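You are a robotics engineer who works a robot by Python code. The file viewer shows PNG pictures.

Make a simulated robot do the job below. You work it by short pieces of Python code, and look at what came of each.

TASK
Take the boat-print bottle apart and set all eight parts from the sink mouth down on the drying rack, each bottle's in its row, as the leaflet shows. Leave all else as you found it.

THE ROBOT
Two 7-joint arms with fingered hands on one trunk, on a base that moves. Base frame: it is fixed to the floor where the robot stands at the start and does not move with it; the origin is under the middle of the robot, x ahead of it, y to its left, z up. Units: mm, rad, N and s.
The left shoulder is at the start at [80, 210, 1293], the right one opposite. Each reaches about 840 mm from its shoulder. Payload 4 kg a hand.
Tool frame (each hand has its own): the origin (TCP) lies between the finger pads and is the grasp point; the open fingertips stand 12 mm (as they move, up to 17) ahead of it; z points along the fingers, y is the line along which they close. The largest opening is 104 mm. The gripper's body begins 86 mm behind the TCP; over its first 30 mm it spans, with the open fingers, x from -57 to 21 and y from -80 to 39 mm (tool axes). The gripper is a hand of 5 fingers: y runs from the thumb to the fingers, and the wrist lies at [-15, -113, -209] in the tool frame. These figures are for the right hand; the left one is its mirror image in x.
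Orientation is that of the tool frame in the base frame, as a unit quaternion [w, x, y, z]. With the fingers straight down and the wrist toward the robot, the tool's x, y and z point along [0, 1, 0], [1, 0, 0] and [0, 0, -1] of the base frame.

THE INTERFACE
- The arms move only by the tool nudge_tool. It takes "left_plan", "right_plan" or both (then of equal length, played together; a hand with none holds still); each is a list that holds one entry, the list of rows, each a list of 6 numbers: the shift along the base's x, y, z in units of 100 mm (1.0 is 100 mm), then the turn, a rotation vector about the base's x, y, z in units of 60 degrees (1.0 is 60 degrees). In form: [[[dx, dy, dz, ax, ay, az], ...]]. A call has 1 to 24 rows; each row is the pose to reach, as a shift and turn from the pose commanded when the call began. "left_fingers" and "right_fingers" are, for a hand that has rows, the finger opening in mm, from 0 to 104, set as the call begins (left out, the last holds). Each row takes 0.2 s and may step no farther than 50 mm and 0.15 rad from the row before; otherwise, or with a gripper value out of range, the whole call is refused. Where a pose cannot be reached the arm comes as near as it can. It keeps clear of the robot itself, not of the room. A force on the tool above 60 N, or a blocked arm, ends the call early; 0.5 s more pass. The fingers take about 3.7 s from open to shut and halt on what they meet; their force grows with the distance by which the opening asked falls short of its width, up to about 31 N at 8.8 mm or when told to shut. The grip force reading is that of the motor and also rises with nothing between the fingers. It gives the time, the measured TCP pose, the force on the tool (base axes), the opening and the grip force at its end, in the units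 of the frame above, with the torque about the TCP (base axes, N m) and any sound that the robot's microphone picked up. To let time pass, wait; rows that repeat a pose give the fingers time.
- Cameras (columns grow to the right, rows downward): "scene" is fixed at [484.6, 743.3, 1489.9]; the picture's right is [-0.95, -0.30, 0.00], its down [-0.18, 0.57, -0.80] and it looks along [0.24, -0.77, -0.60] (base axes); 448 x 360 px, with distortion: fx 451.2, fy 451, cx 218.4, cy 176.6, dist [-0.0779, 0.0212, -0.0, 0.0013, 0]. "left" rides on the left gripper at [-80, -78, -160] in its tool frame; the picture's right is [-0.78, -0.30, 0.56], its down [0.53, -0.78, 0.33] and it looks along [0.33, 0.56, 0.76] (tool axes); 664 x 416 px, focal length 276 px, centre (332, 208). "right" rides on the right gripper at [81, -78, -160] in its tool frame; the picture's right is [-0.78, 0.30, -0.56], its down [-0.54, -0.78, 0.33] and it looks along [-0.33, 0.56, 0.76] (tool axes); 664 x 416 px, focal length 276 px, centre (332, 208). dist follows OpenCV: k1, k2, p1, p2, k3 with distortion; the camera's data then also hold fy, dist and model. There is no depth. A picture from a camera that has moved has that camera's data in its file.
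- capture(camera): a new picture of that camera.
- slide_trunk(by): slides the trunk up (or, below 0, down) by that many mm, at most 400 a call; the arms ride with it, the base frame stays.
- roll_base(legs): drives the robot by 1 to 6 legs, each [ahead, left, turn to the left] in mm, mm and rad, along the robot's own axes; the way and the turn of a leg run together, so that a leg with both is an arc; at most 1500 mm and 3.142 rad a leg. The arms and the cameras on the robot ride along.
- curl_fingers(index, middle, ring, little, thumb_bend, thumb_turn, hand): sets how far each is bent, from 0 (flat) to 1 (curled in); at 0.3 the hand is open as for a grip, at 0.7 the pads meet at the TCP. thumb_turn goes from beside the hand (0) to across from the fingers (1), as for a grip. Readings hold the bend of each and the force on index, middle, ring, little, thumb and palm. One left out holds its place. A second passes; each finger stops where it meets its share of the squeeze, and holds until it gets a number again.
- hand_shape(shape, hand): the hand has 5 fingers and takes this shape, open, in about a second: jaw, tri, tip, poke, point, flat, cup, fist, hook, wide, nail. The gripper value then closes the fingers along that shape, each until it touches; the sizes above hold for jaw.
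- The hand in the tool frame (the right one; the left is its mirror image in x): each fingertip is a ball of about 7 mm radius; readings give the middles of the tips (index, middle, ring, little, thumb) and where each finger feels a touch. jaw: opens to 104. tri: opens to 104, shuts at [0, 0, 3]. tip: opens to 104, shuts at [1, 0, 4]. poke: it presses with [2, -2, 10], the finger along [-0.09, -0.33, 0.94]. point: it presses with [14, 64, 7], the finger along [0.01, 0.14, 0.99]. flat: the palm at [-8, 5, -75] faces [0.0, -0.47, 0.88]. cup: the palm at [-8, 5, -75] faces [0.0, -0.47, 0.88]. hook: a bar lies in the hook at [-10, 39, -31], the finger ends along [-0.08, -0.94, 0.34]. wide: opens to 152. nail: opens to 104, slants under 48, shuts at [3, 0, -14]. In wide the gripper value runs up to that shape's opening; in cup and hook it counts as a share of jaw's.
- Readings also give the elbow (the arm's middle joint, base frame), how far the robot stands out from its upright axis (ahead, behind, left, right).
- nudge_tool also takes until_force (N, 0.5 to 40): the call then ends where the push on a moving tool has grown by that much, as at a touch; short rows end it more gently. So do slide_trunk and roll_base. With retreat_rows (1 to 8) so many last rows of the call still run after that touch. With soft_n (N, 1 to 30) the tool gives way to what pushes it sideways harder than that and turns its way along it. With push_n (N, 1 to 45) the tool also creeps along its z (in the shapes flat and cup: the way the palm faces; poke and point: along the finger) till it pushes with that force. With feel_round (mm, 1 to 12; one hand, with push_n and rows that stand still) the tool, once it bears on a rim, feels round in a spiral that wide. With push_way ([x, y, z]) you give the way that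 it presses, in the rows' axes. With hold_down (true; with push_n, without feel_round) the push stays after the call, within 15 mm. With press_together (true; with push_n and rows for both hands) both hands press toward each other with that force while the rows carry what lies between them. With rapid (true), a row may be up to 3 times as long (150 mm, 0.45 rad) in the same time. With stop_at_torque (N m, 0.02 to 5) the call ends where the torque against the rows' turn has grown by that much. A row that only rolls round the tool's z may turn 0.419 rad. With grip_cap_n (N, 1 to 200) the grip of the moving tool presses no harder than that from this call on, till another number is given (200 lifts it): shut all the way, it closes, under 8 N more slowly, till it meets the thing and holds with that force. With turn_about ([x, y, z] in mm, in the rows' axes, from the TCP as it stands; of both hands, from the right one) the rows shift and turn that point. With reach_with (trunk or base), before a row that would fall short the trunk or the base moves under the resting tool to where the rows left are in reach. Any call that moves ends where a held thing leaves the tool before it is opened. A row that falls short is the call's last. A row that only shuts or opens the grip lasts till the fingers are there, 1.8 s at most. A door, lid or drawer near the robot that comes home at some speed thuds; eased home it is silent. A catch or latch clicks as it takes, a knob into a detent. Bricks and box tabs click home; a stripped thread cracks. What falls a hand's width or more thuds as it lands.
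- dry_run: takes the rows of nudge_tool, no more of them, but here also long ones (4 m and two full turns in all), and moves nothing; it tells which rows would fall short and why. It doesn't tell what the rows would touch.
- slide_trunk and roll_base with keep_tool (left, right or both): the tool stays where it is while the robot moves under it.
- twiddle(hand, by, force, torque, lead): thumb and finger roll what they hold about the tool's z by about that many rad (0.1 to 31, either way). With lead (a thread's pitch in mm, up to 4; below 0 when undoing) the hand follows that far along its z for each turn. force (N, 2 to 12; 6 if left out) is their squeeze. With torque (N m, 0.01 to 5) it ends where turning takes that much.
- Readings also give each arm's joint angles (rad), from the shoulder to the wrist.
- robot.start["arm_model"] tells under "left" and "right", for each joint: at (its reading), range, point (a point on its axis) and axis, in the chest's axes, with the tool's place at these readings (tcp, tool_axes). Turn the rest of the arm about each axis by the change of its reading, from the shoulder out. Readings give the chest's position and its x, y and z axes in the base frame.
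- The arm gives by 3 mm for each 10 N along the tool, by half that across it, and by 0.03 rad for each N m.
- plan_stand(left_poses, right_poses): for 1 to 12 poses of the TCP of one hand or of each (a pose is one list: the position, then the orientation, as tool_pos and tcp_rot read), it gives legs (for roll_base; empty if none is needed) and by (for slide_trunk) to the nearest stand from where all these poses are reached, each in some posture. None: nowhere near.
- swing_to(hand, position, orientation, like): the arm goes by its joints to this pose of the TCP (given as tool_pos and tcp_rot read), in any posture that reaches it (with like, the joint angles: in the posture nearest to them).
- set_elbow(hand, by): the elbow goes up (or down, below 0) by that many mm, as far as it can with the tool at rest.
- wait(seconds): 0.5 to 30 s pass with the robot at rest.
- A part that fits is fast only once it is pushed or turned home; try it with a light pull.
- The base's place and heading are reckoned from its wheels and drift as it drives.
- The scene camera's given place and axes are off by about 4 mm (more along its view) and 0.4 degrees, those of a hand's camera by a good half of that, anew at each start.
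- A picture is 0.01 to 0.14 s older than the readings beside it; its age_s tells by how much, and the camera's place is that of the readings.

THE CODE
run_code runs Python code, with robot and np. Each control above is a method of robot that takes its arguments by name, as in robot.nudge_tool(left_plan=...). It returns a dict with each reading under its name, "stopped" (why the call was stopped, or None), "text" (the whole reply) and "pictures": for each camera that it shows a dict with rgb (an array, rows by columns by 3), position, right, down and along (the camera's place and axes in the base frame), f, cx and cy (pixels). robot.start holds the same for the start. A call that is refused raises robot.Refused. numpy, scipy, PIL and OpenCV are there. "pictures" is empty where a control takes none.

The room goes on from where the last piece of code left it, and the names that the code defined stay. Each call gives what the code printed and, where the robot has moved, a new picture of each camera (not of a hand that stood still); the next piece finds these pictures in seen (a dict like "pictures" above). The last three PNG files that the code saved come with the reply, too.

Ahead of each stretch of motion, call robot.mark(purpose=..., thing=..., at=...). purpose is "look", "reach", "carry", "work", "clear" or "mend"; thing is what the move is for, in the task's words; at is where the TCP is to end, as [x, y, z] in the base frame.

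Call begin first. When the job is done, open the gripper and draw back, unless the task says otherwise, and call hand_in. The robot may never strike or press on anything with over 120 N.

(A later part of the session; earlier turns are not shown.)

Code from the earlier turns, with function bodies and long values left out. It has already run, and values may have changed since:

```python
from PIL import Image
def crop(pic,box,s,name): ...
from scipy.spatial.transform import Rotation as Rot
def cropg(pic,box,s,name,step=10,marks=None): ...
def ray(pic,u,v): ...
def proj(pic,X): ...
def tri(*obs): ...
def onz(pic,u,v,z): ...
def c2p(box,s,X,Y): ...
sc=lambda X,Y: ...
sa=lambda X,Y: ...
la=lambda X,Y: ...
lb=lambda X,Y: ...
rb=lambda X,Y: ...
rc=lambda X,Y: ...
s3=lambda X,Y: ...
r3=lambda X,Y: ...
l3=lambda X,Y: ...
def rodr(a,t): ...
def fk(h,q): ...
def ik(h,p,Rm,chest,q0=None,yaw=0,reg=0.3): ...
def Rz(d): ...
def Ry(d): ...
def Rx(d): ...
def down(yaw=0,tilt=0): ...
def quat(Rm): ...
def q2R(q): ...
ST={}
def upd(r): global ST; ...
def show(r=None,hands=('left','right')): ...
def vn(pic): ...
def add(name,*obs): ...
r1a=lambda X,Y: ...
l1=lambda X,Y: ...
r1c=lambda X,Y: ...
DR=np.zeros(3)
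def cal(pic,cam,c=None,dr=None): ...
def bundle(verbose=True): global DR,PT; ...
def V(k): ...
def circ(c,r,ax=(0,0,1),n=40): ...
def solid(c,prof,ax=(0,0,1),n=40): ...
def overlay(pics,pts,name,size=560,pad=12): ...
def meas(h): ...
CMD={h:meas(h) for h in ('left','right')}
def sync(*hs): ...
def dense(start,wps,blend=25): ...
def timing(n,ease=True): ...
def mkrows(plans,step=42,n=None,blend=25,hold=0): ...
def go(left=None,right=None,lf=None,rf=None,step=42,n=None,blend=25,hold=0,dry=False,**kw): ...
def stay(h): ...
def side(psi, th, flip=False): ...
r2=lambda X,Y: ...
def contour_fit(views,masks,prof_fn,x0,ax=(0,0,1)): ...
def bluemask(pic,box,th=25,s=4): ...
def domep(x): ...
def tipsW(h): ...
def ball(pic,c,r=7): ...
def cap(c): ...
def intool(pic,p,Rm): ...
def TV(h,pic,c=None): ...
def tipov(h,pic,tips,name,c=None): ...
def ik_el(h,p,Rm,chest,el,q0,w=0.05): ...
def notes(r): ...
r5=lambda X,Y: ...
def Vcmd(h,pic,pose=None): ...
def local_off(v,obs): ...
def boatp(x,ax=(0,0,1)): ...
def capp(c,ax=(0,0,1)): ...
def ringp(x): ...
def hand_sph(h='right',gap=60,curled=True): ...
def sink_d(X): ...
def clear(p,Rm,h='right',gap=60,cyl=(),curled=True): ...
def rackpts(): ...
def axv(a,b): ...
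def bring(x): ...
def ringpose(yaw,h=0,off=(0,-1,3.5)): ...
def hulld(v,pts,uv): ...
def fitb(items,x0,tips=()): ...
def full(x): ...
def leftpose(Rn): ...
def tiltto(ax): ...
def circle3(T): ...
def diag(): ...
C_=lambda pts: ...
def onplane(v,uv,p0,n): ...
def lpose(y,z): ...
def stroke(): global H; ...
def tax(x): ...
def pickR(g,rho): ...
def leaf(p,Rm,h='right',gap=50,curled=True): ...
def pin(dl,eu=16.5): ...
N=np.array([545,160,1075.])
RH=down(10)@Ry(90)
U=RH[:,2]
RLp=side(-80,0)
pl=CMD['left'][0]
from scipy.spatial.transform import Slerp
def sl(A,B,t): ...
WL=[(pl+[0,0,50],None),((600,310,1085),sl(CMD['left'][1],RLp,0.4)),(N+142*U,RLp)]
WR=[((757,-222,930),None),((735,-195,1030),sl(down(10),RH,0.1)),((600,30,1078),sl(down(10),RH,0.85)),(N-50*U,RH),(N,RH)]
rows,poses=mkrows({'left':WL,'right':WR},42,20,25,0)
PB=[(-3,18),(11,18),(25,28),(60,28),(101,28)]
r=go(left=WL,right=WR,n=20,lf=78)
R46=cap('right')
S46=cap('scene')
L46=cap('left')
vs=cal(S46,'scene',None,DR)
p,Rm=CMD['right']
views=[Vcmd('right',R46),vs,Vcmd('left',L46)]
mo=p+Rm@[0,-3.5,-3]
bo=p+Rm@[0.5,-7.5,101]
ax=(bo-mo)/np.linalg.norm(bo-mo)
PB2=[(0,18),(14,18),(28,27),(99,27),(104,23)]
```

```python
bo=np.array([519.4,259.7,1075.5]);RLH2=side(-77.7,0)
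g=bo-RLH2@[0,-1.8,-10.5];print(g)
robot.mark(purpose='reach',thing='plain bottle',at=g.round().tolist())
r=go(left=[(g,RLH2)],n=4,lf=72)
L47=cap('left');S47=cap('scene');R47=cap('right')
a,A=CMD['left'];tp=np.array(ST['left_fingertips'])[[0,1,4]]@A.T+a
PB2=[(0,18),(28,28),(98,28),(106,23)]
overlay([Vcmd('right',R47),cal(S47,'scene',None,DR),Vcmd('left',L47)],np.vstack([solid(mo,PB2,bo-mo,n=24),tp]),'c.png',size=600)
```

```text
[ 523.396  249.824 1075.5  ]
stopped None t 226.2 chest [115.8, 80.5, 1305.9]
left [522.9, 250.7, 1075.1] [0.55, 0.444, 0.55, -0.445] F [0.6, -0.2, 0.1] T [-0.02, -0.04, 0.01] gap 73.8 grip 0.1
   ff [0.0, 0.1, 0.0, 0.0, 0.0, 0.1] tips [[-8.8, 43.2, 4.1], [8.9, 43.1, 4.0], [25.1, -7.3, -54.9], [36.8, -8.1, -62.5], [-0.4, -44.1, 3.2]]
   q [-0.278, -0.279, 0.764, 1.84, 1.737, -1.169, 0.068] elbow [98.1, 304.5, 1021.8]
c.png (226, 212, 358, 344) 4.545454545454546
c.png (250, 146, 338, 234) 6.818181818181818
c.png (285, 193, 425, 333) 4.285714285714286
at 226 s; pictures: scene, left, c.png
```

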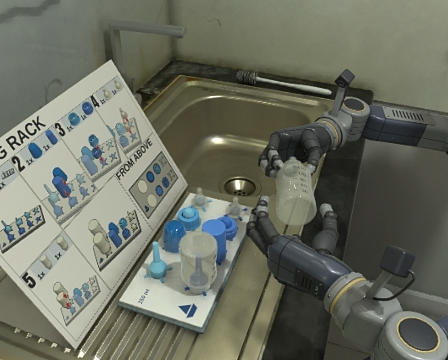

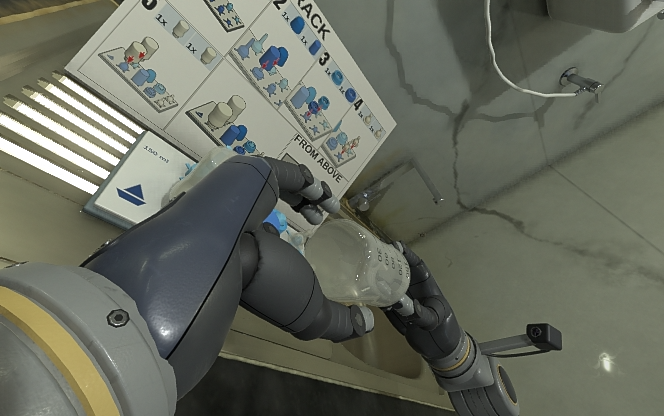

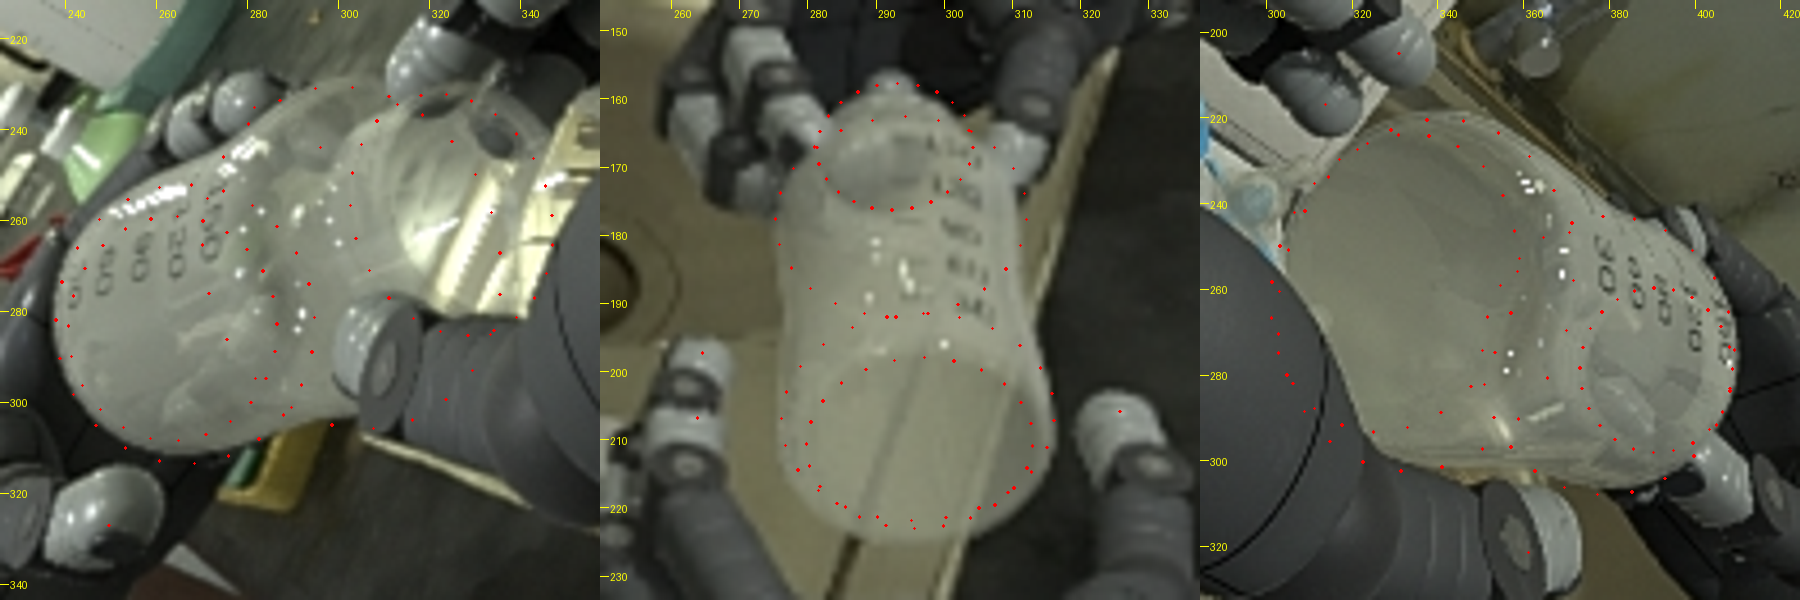

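```python
robot.mark(purpose='reach',thing='plain bottle',at=g.round().tolist())
r=go(left=stay('left'),n=1,lf=0,grip_cap_n=16)
notes(r);print(ST['left_touch'],ST['right_touch'],ST['right_ft_force'],ST['right_finger forces'])
L48=cap('left');S48=cap('scene');R48=cap('right')
a,A=CMD['left'];tp=np.array(ST['left_fingertips'])[[0,1,4]]@A.T+a
overlay([Vcmd('right',R48),cal(S48,'scene',None,DR),Vcmd('left',L48)],np.vstack([solid(mo,PB2,bo-mo,n=24),tp]),'c.png',size=600)
```

```text
stopped None t 228.1 chest [115.8, 80.4, 1305.9]
left [523.1, 250.7, 1075.1] [0.55, 0.444, 0.55, -0.445] F [1.3, -0.9, -0.3] T [-0.01, -0.01, 0.03] gap 45.0 grip 16.3
   ff [7.7, 8.5, 0.0, 0.0, 15.5, 0.1] tips [[-9.4, 28.7, 3.6], [8.9, 27.9, 3.5], [25.0, -7.1, -60.0], [36.6, -7.3, -67.5], [0.1, -35.0, 3.1]]
   q [-0.278, -0.279, 0.764, 1.84, 1.737, -1.169, 0.068] elbow [98.1, 304.5, 1021.8]
[]
[[-7.1, 24.3, 3.6], [8.4, 23.1, 4.3], None, None, [-0.6, -29.7, 2.7]] [[7.6, 13.0, 3.7], [-5.7, 14.9, 6.9], None, None, [-0.8, -20.1, 3.0]] [-0.4, -0.6, -0.5] [7.2, 8.9, 0.1, 0.0, 14.8, 0.1]
c.png (226, 207, 358, 339) 4.545454545454546
c.png (252, 146, 340, 234) 6.818181818181818
c.png (290, 198, 420, 328) 4.615384615384615
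at 228 s; pictures: scene, left, c.png
```

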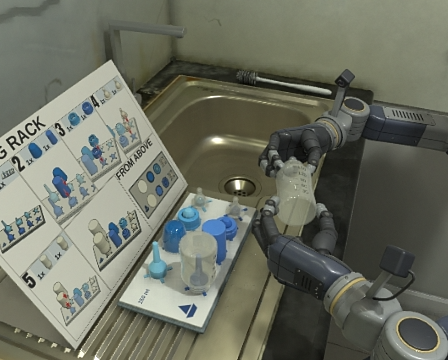

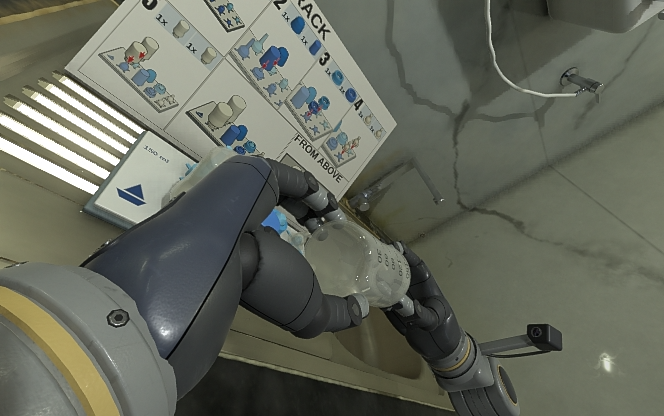

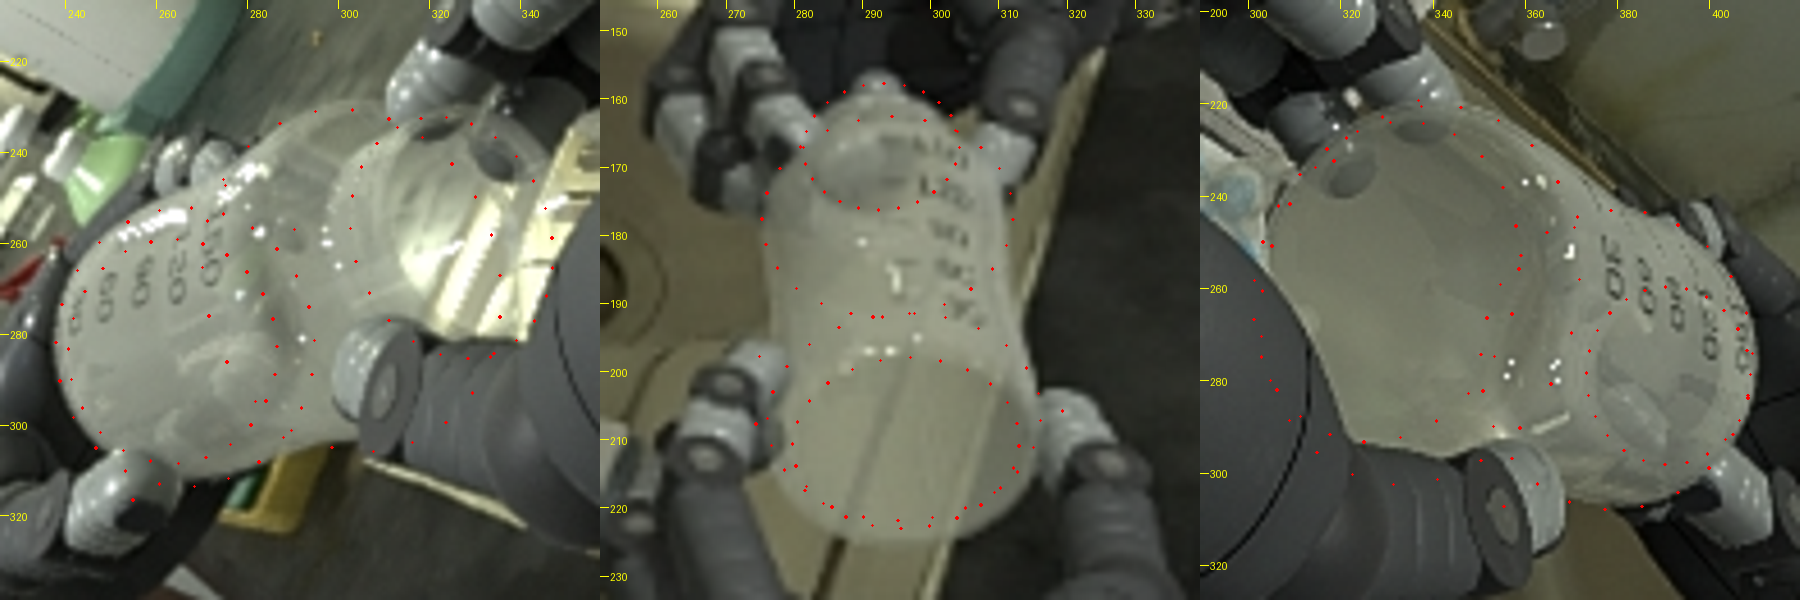

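```python
robot.mark(purpose='clear',thing='plain bottle',at=N.tolist())
r=go(right=stay('right'),n=1,rf=56)
print(ST['left_touch'],ST['left_finger forces'])
L49=cap('left');S49=cap('scene');R49=cap('right')
a,A=CMD['left']
MT2=np.array([0,-1.5,95.]);BT2=np.array([0,-1.8,-10.5])
overlay([Vcmd('right',R49),cal(S49,'scene',None,DR),Vcmd('left',L49)],solid(a+A@MT2,PB2,A@(BT2-MT2),n=24),'c.png',size=600)
Rf=down(-45);tl3=np.array([730.5,288.2,992])-Rf@MT2;print(tl3)
WL=[(a+[0,12,6],None),((575,262,1128),sl(A,Rf,0.45)),((705,270,1140),Rf),(tl3+[0,0,35],Rf),(tl3,Rf)]
WR=[(N-70*U,RH),((500,-130,1090),RH)]
go(left=WL,right=WR,dry=True,n=18)
rows,poses=mkrows({'left':WL,'right':WR},42,18,25,0)
PB3=[(0,18),(14,18),(28,28),(60,28),(106,28)]
def cyl_d(X,c,r,zt):
    dr=np.linalg.norm(X[:,:2]-c,axis=1)-r;dz=X[:,2]-zt;return np.where((dr>0)&(dz>0),np.hypot(dr,dz),np.maximum(dr,dz)).min()
for (a_,A_),(b,B) in zip(poses['left'],poses['right']):
    s=hand_sph('right',56,True);X=s[:,:3]@B.T+b
    Y=solid(a_+A_@MT2,PB3,-A_[:,2],n=16)
    d=(np.linalg.norm(X[:,None]-Y[None],axis=2)-s[:,3:4]).min()
    print(a_.round(),b.round(),'R-bottle %.0f'%d,'boat %.0f'%cyl_d(Y,np.array([656.3,292]),29,1004),'minz %.0f'%Y[:,2].min(),leaf(a_,A_,'left',50))
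pf=tl3-[0,0,83]
print(pf,clear(pf,Rf,'left',64,[('boat',np.array([656.3,292]),29,1004)]),leaf(pf,Rf,'left',64))
```

```text
stopped None t 229.6 chest [115.8, 80.4, 1305.9]
right [543.5, 160.3, 1075.3] [0.543, -0.454, -0.541, -0.454] F [0.5, 0.4, 0.1] T [0.02, 0.02, 0.01] gap 56.1 grip 0.0
   ff [0.0, 0.0, 0.1, 0.0, 0.0, 0.1] tips [[7.3, 35.0, 3.9], [-8.3, 34.7, 3.9], [-25.6, -7.1, -56.4], [-36.3, -6.9, -63.1], [-1.0, -36.9, 2.5]]
   q [-0.325, 0.012, 0.094, 1.672, 1.475, -0.874, 0.15] elbow [179.2, -133.8, 1009.2]
[[-6.2, 22.7, 3.1], [8.4, 23.9, 3.2], None, None, [1.0, -29.7, 3.1]] [7.8, 8.5, 0.1, 0.0, 16.2, 0.1]
c.png (226, 205, 358, 337) 4.545454545454546
c.png (251, 146, 339, 234) 6.818181818181818
c.png (289, 197, 421, 329) 4.545454545454546
[ 731.561  287.139 1087.   ]
every row is in reach
left fingertips at the last pose, as now bent (base frame): [[746.0, 261.0, 1083.0], [758.0, 274.0, 1083.0], [747.0, 308.0, 1153.0], [755.0, 317.0, 1158.0], [707.0, 312.0, 1084.0]]
right fingertips at the last pose, as now bent (base frame): [[533.0, -120.0, 1098.0], [532.0, -120.0, 1081.0], [501.0, -186.0, 1065.0], [503.0, -193.0, 1053.0], [463.0, -133.0, 1090.0]]
left 0 [ 525.  260. 1082.] 0.0 [-0.28 -0.22  0.83  1.84  1.69 -1.24  0.1 ] el [ 113.  299. 1016.] wr [ 372.  442. 1070.]
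left 3 [ 548.  262. 1104.] 0.0 [-0.15  0.2   0.88  1.83  1.27 -1.7   0.06] el [ 236.  268. 1009.] wr [ 425.  463. 1141.]
left 6 [ 572.  262. 1125.] 0.0 [-0.01  0.49  0.7   1.8   1.   -1.94 -0.09] el [ 320.  277. 1034.] wr [ 475.  460. 1216.]
left 9 [ 618.  265. 1132.] 0.0 [ 0.07  0.71  0.46  1.65  0.76 -1.99 -0.31] el [ 376.  295. 1068.] wr [ 539.  439. 1275.]
left 12 [ 666.  268. 1136.] 0.0 [ 0.11  0.89  0.24  1.46  0.59 -1.95 -0.53] el [ 413.  309. 1103.] wr [ 597.  400. 1322.]
left 15 [ 722.  281. 1126.] 0.0 [ 0.13  1.02  0.08  1.22  0.47 -1.82 -0.75] el [ 436.  321. 1133.] wr [ 653.  372. 1335.]
left 17 [ 732.  287. 1087.] 0.0 [ 0.14  0.96  0.08  1.17  0.47 -1.73 -0.81] el [ 426.  322. 1119.] wr [ 662.  378. 1296.]
right 0 [ 547.  151. 1075.] 0.0 [-0.3   0.03  0.11  1.66  1.48 -0.91  0.15] el [ 181. -131. 1006.] wr [ 471.  -75. 1060.]
right 3 [ 555.   98. 1075.] 0.0 [-0.2   0.03  0.2   1.65  1.51 -1.1   0.13] el [ 183. -127. 1006.] wr [ 479. -128. 1060.]
right 6 [ 545.   46. 1078.] 0.0 [-0.11  0.02  0.29  1.67  1.53 -1.29  0.13] el [ 180. -125. 1006.] wr [ 470. -180. 1063.]
right 9 [ 532.   -7. 1082.] 0.0 [-0.01  0.03  0.39  1.68  1.55 -1.48  0.14] el [ 184. -122. 1006.] wr [ 457. -232. 1067.]
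right 12 [ 518.  -59. 1085.] 0.0 [ 0.1   0.08  0.48  1.65  1.55 -1.69  0.15] el [ 199. -121. 1006.] wr [ 443. -284. 1070.]
right 15 [ 505. -111. 1089.] 0.0 [ 0.23  0.16  0.56  1.59  1.54 -1.89  0.16] el [ 225. -126. 1007.] wr [ 430. -337. 1074.]
right 17 [ 500. -130. 1090.] 0.0 [ 0.28  0.2   0.58  1.56  1.53 -1.96  0.17] el [ 237. -131. 1009.] wr [ 425. -356. 1075.]
[ 525.  260. 1082.] [ 547.  151. 1075.] R-bottle 11 boat 105 minz 1053 267.0
[ 533.  262. 1090.] [ 550.  133. 1075.] R-bottle 25 boat 104 minz 1054 265.0
[ 541.  262. 1097.] [ 553.  116. 1075.] R-bottle 40 boat 105 minz 1055 262.0
[ 548.  262. 1104.] [ 555.   98. 1075.] R-bottle 56 boat 102 minz 1056 260.0
[ 556.  262. 1111.] [ 554.   80. 1076.] R-bottle 73 boat 101 minz 1055 258.0
[ 564.  262. 1118.] [ 550.   63. 1077.] R-bottle 91 boat 99 minz 1054 256.0
[ 572.  262. 1125.] [ 545.   46. 1078.] R-bottle 111 boat 94 minz 1054 253.0
[ 585.  263. 1129.] [ 541.   28. 1079.] R-bottle 135 boat 84 minz 1051 245.0
[ 601.  264. 1130.] [ 536.   11. 1080.] R-bottle 161 boat 72 minz 1046 233.0
[ 618.  265. 1132.] [ 532.   -7. 1082.] R-bottle 190 boat 63 minz 1043 221.0
[ 634.  266. 1133.] [ 527.  -24. 1083.] R-bottle 221 boat 48 minz 1041 208.0
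[ 650.  267. 1135.] [ 523.  -41. 1084.] R-bottle 253 boat 39 minz 1040 195.0
[ 666.  268. 1136.] [ 518.  -59. 1085.] R-bottle 283 boat 36 minz 1040 182.0
[ 683.  269. 1138.] [ 514.  -76. 1086.] R-bottle 315 boat 37 minz 1041 169.0
[ 699.  270. 1139.] [ 509.  -93. 1088.] R-bottle 347 boat 40 minz 1043 155.0
[ 722.  281. 1126.] [ 505. -111. 1089.] R-bottle 388 boat 33 minz 1031 129.0
[ 732.  287. 1101.] [ 502. -124. 1090.] R-bottle 410 boat 28 minz 1006 109.0
[ 732.  287. 1087.] [ 500. -130. 1090.] R-bottle 416 boat 24 minz 992 102.0
[ 731.561  287.139 1004.   ] sink 91 [-9. 39.  4.] | boat 14 57.0
at 230 s; pictures: scene, right, c.png
```

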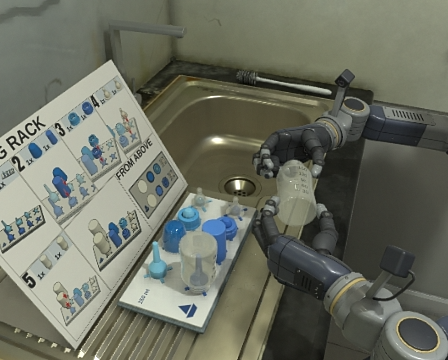

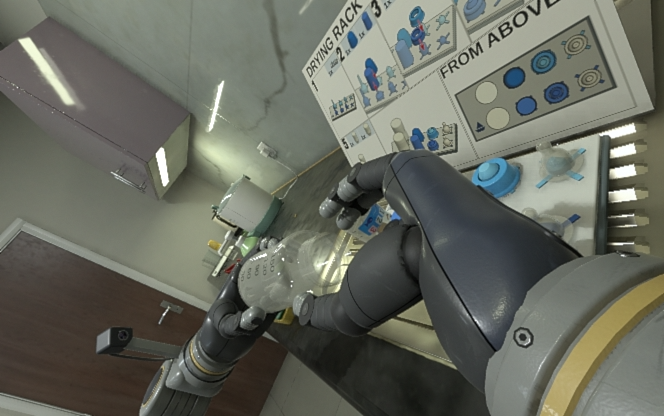

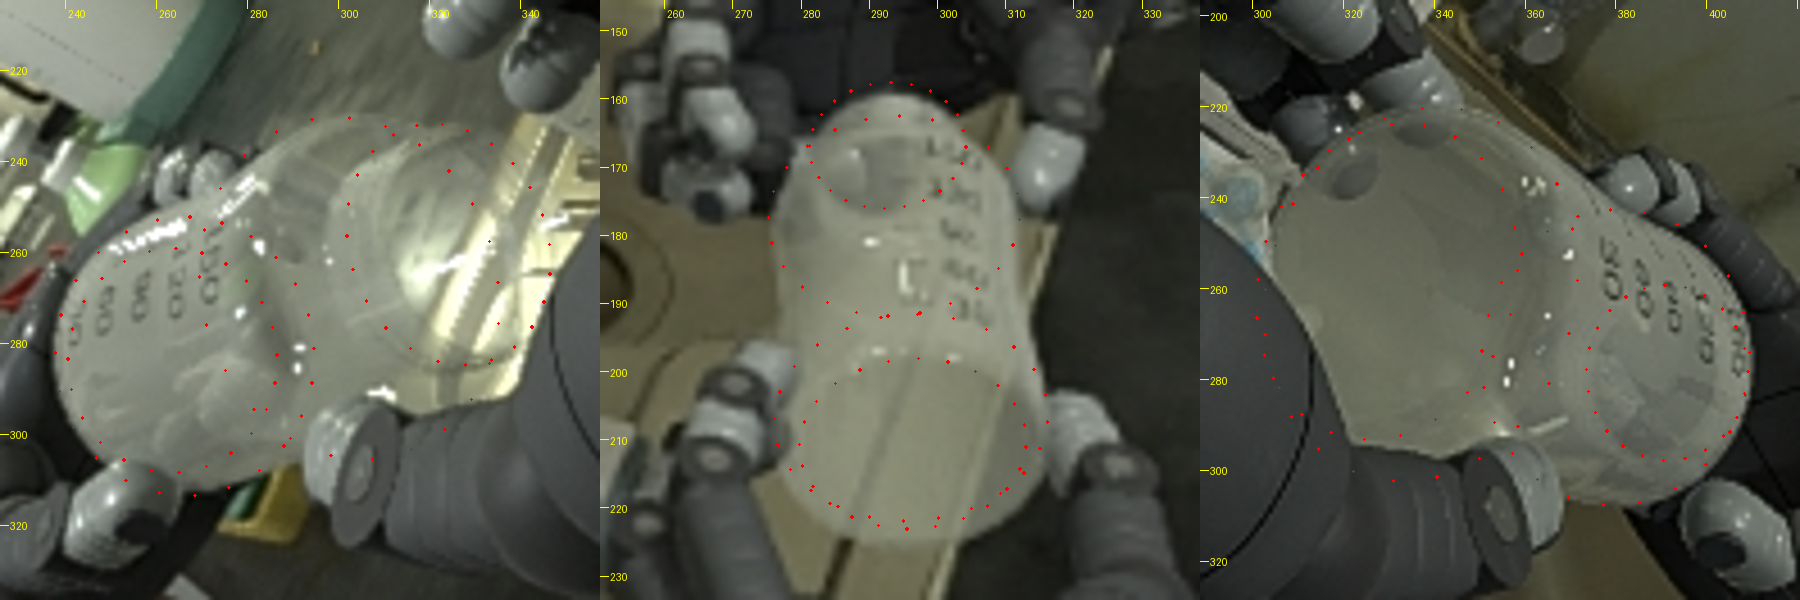

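```python
MT2=np.array([0,-1.5,93.]);tl3=np.array([730.5,288.2,992])-Rf@MT2
WL=[(a+[0,12,6],None),((575,262,1125),sl(A,Rf,0.45)),((705,270,1133),Rf),(tl3+[0,0,32],Rf),(tl3,Rf)]
WR=[(N-70*U,RH),((515,-30,1085),RH)]
robot.mark(purpose='carry',thing='plain bottle',at=[731,287,1002])
r=go(left=WL,right=WR,n=16)
notes(r);print(ST['left_touch'])
L50=cap('left');S50=cap('scene');R50=cap('right')
a,A=CMD['left']
pts=np.vstack([solid(a+A@MT2,[(0,18),(28,28),(96,28)],-A[:,2],n=24),solid([730,288.2,909],[(0,14),(68,2)],n=12)])
overlay([Vcmd('right',R50),cal(S50,'scene',None,DR),Vcmd('left',L50)],pts,'c.png',size=640)
```

```text
stopped None t 233.7 chest [117.8, 79.2, 1306.1]
left [733.2, 288.4, 1085.4] [0.0, 0.923, 0.384, 0.001] F [0.3, -0.1, 0.3] T [-0.02, 0.01, 0.0] gap 44.6 grip 16.3
   ff [8.5, 8.3, 0.0, 0.1, 16.1, 0.0] tips [[-8.0, 27.2, 4.5], [8.8, 27.3, 3.7], [25.1, -4.1, -66.3], [36.7, -4.8, -71.3], [-1.0, -34.7, 3.1]]
   q [0.253, 0.955, -0.117, 1.196, 0.611, -1.689, -0.733] elbow [418.8, 348.3, 1116.4]
right [515.2, -30.4, 1085.5] [0.543, -0.454, -0.541, -0.454] F [0.0, 0.0, -0.1] T [0.02, 0.02, -0.01] gap 56.1 grip 0.2
   ff [0.0, 0.0, 0.0, 0.0, 0.0, 0.0] tips [[7.3, 35.0, 3.9], [-8.3, 34.7, 3.9], [-24.7, -6.9, -55.5], [-36.9, -7.7, -61.8], [-1.0, -36.9, 2.5]]
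   q [0.038, -0.005, 0.44, 1.726, 1.574, -1.576, 0.152] elbow [175.8, -119.0, 1007.2]
[]
[[-7.6, 23.8, 3.6], [8.7, 22.5, 4.5], None, None, [0.4, -31.1, 2.4]]
c.png (271, 134, 373, 236) 6.2745098039215685
c.png (87, 164, 211, 288) 5.161290322580645
c.png (291, 188, 441, 338) 4.266666666666667
at 234 s; pictures: scene, right, left, c.png
```

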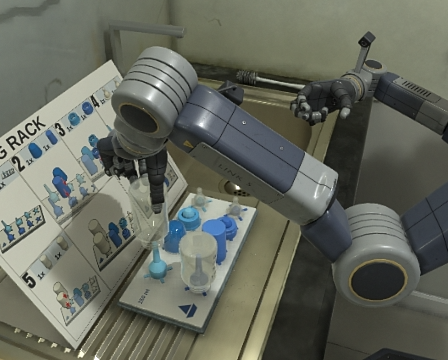

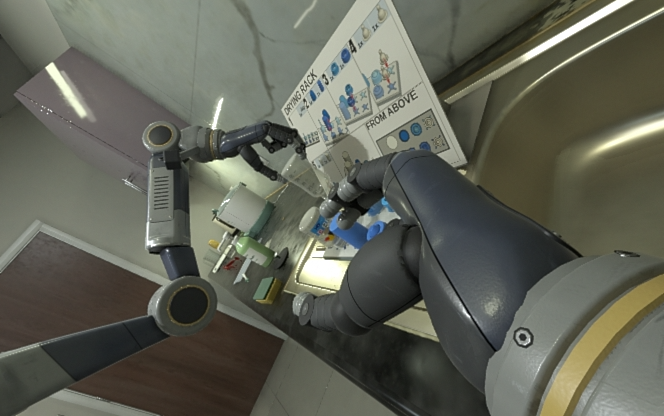

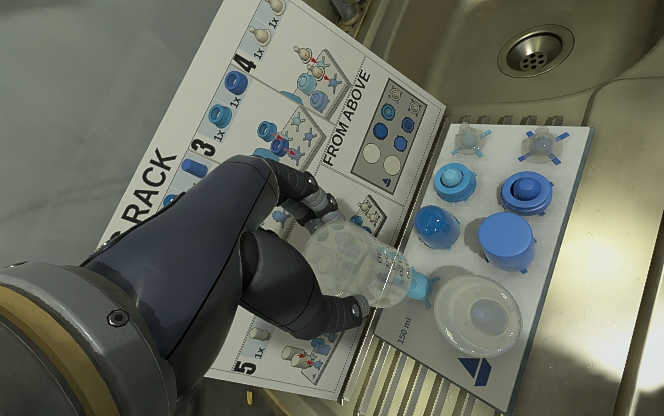

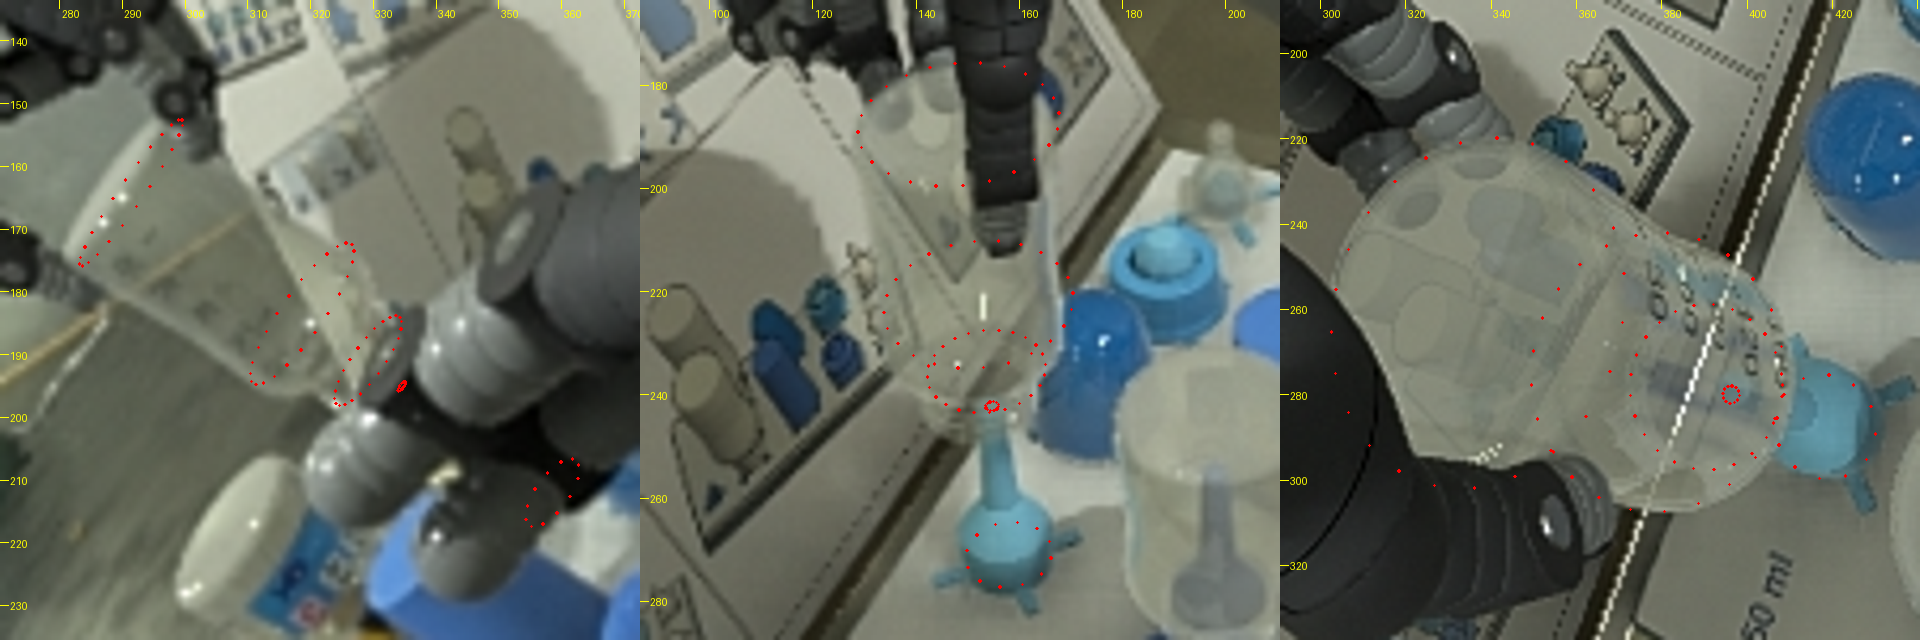

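```python
def avg(c,n=6):
    ps=[cap(c) for _ in range(n)];o=dict(ps[0]);o['rgb']=np.mean([np.asarray(q['rgb'],float) for q in ps],0);return o
S51=avg('scene');L51=avg('left')
cropg(S51,(120,205,195,290),10,'a.png')
cropg(L51,(350,235,445,320),10,'b.png')
print(proj(cal(S51,'scene',None,DR),[a+A@MT2,[730,288.2,977]]),proj(Vcmd('left',L51),[a+A@MT2,[730,288.2,977],[730,288.2,909]]))
```

```text
[[153.652 235.308]
 [154.71  242.175]] [[389.794 277.767]
 [396.234 279.971]
 [418.03  287.372]]
at 234 s; pictures: a.png, b.png
```

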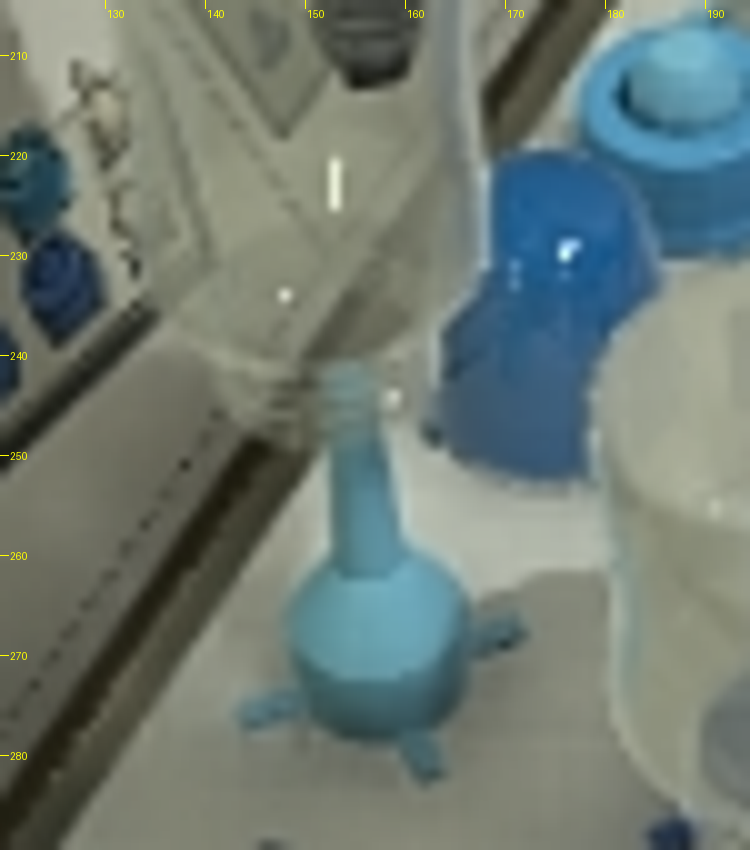

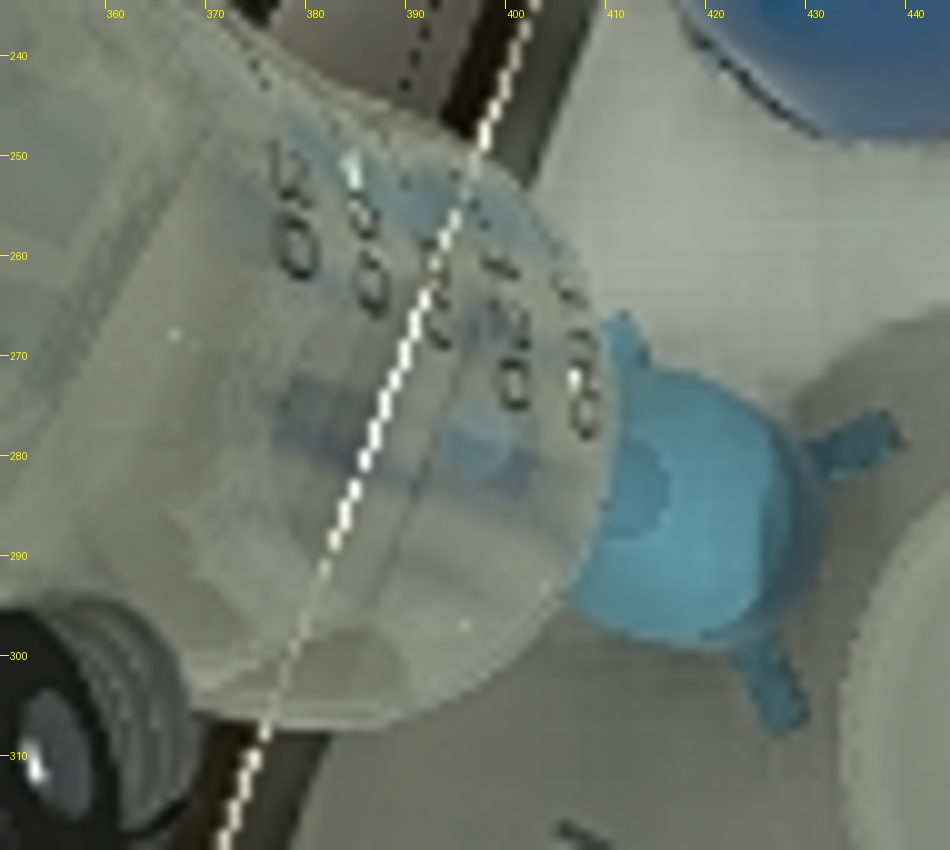

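```python
vs=cal(S51,'scene',None,DR);R51=avg('right')
tp=np.array(ST['left_fingertips'])[[0,1,4]]@A.T+a
cropg(S51,(110,160,195,290),8,'a.png',marks=proj(vs,np.vstack([tp,solid(a+A@MT2,[(0,18),(104,24)],-A[:,2],n=24)])))
cropg(R51,(265,135,355,225),10,'b.png',marks=proj(Vcmd('right',R51),np.vstack([tp,solid(a+A@MT2,[(0,18),(104,24)],-A[:,2],n=24),solid([656.3,292,909],[(94,28)],n=24)])))
ims=[]
for P in (L49,L51):
    cropg(P,(290,200,430,330),6,'_t.bmp');ims.append(np.array(Image.open('_t.bmp')))
Image.fromarray(np.hstack(ims)).save('c.png')
```

```text
at 234 s; pictures: a.png, b.png, c.png
```

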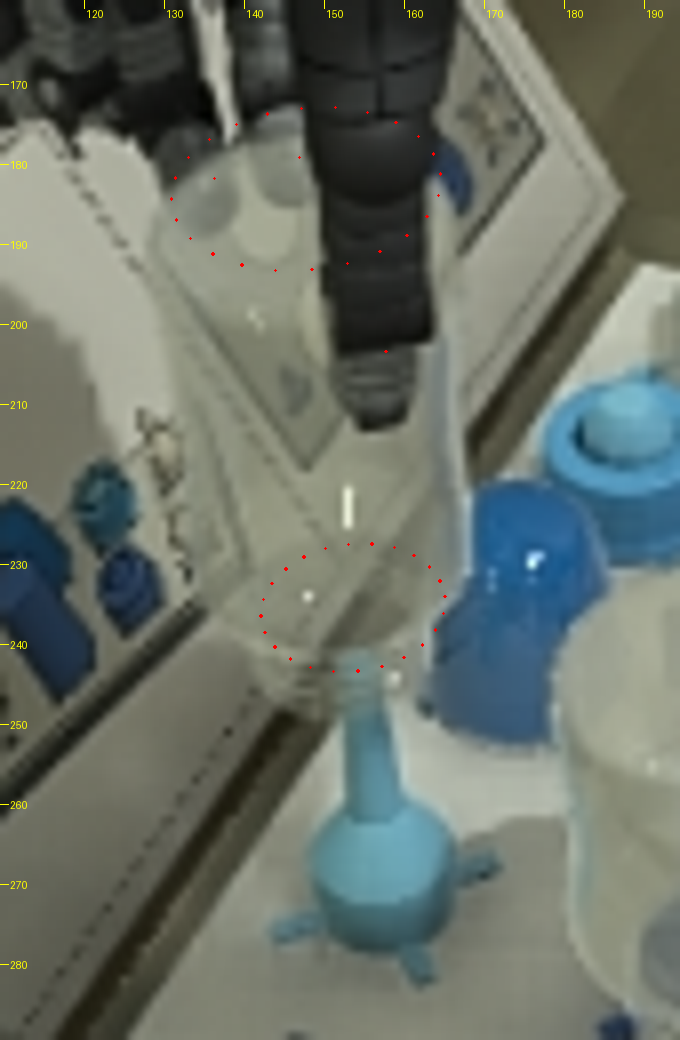

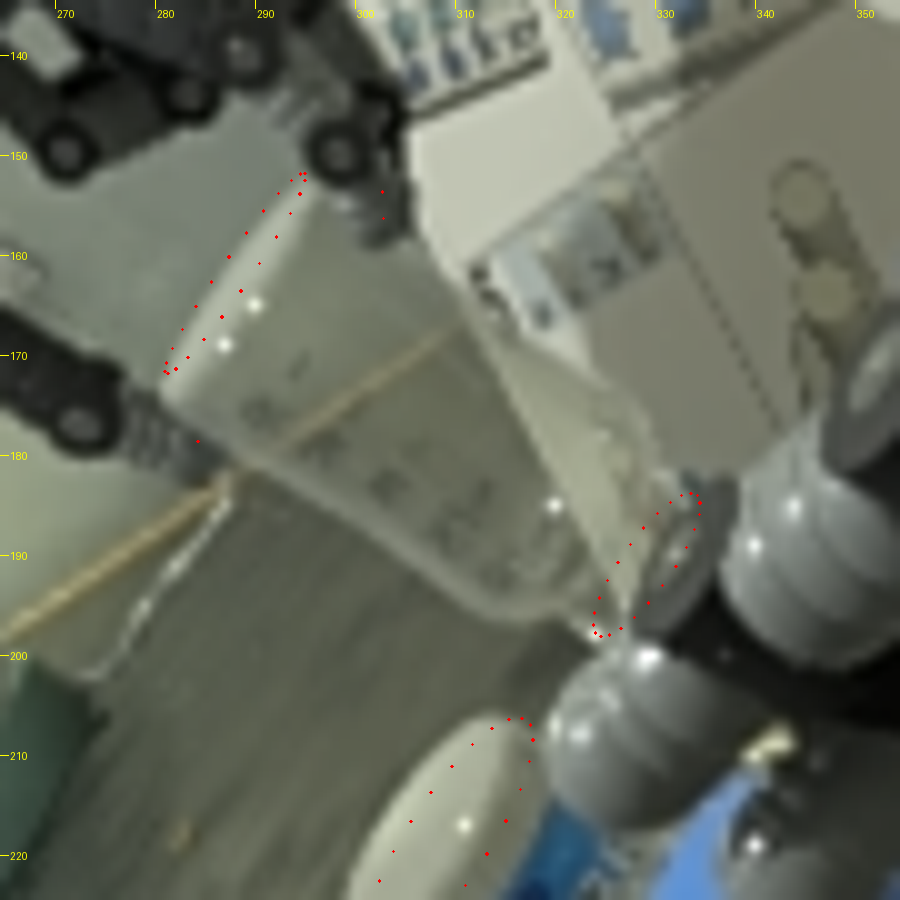

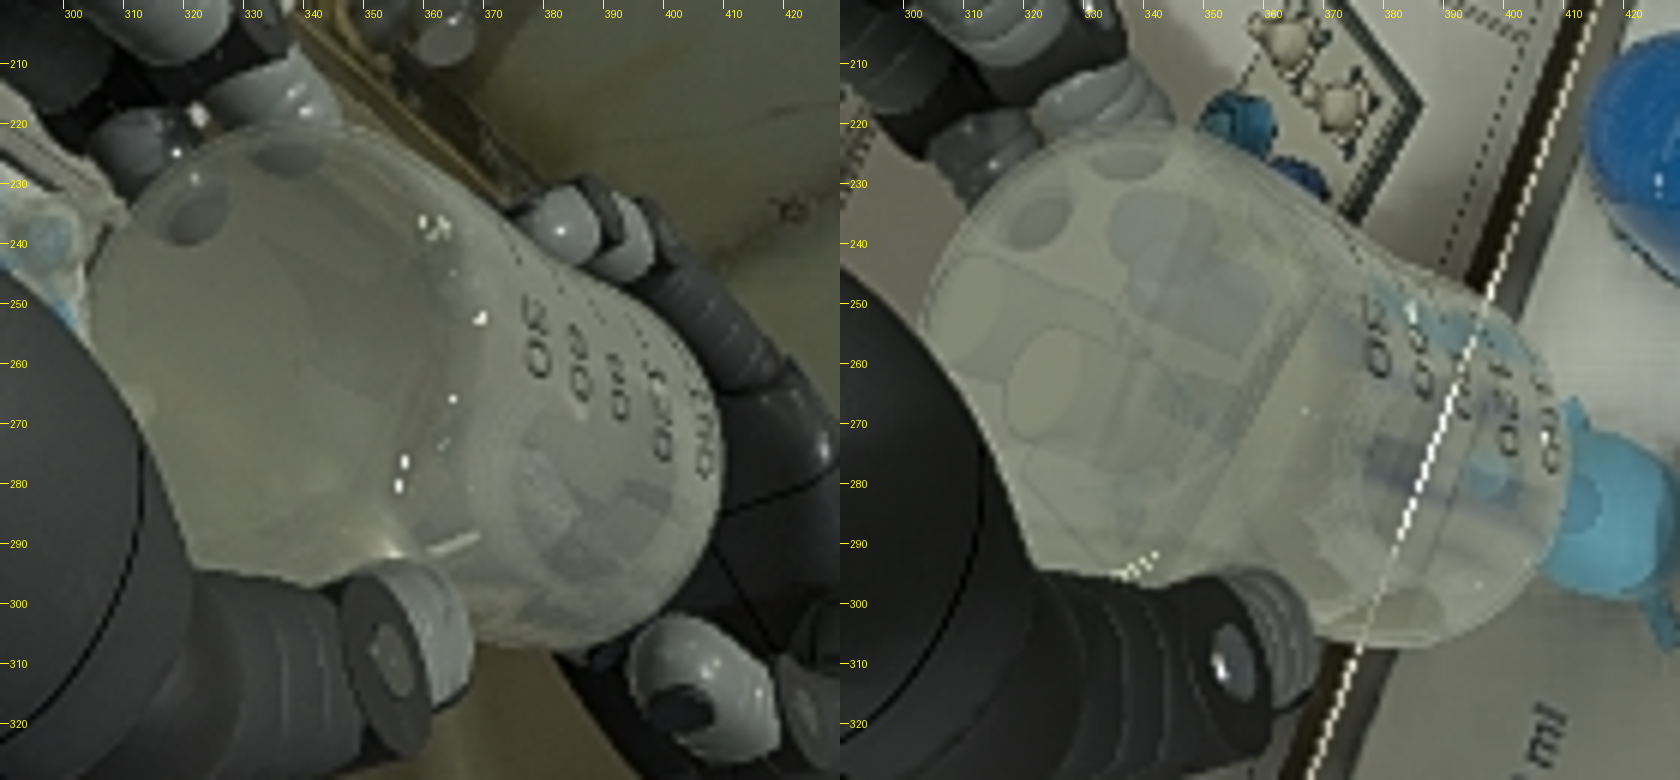

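```python
robot.mark(purpose='carry',thing='plain bottle',at=[729,284,1008])
q1=a+[-2.8,-2.8,0]
r=go(left=[(q1+[0,0,-8],None),(q1+[0,0,-38],None)],n=4,blend=4)
S52=avg('scene');L52=avg('left')
a,A=CMD['left'];vs=cal(S52,'scene',None,DR)
cropg(S52,(120,205,195,290),10,'a.png',marks=proj(vs,solid([730,288.2,945],[(0,18)],n=24)))
cropg(L52,(350,235,445,320),10,'b.png',marks=proj(Vcmd('left',L52),solid(a+A@MT2,[(-45,14)],-A[:,2],n=24)))
```

```text
stopped None t 234.8 chest [117.7, 79.2, 1306.1]
left [729.4, 284.5, 1047.3] [0.0, 0.923, 0.384, 0.001] F [-0.2, -0.9, -0.1] T [0.0, -0.04, -0.01] gap 44.6 grip 15.9
   ff [8.5, 8.3, 0.0, 0.0, 16.1, 0.0] tips [[-8.0, 27.2, 4.5], [8.8, 27.3, 3.7], [25.1, -4.1, -66.3], [36.7, -4.8, -71.3], [-1.0, -34.7, 3.1]]
   q [0.253, 0.873, -0.124, 1.199, 0.6, -1.621, -0.768] elbow [404.8, 347.3, 1095.3]
at 235 s; pictures: scene, left, a.png, b.png
```

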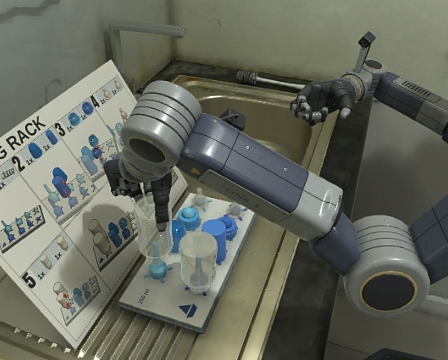

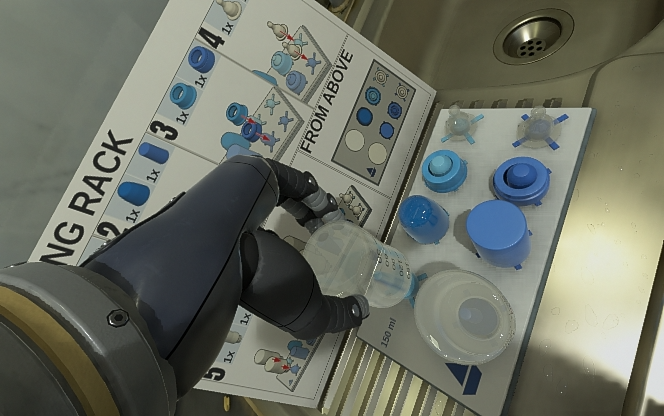

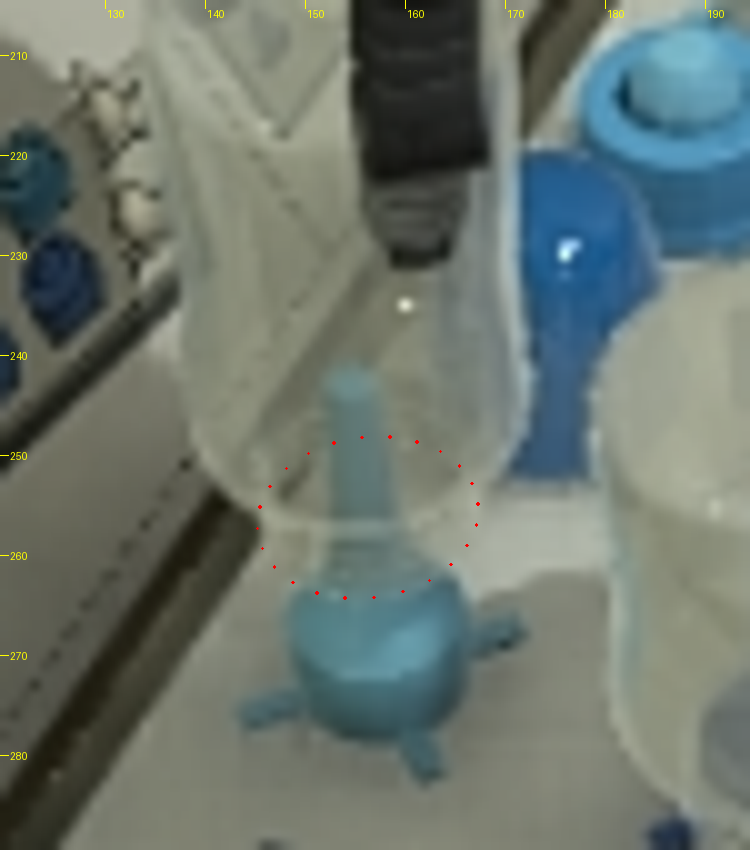

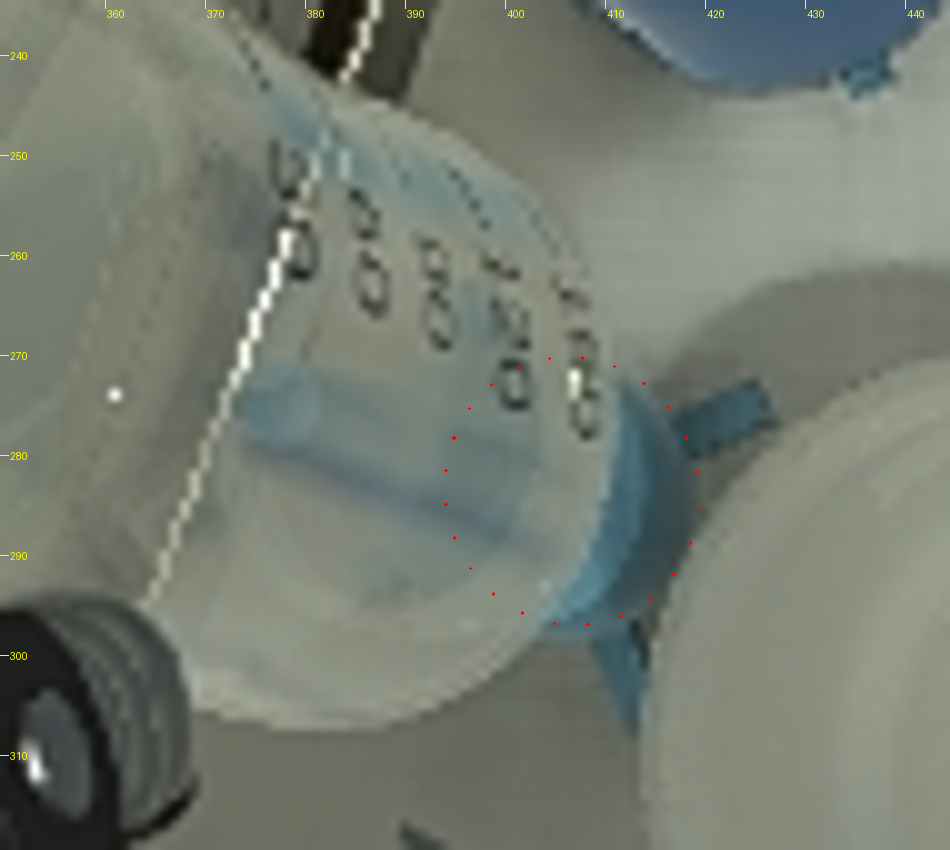

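```python
robot.mark(purpose='carry',thing='plain bottle',at=[729,285,1008])
r=go(left=[(a+[0,0.8,-46],None)],n=9,until_force=3.5)
notes(r)
S53=avg('scene');L53=avg('left')
vs=cal(S53,'scene',None,DR)
cropg(S53,(120,215,225,305),9,'a.png',marks=proj(vs,solid([730,288.2,909],[(0,18)],n=24)))
cropg(L53,(290,200,520,400),4,'b.png')
```

```text
stopped stopped in row 8 (left hand): the force on the tool changed by as much as was asked; the commanded pose now lies on the row's line, as far along as the tool got t 237.2 chest [117.8, 79.2, 1306.1]
left [730.2, 284.1, 1011.6] [-0.001, 0.923, 0.384, 0.001] F [-0.3, -0.2, 1.1] T [0.0, 0.04, -0.02] gap 44.1 grip 16.1
   ff [7.3, 8.3, 0.0, 0.0, 15.8, 0.0] tips [[-7.7, 27.4, 4.9], [10.2, 27.1, 3.9], [25.1, -4.1, -66.3], [36.7, -4.8, -71.3], [0.2, -35.1, 3.0]]
   q [0.253, 0.813, -0.127, 1.169, 0.595, -1.545, -0.813] elbow [392.3, 342.9, 1086.9]
["stopped in row 8 (left hand): the force on the tool changed by as much as was asked; the commanded pose now lies on the row's line, as far along as the tool got"]
at 237 s; pictures: scene, left, a.png, b.png
```

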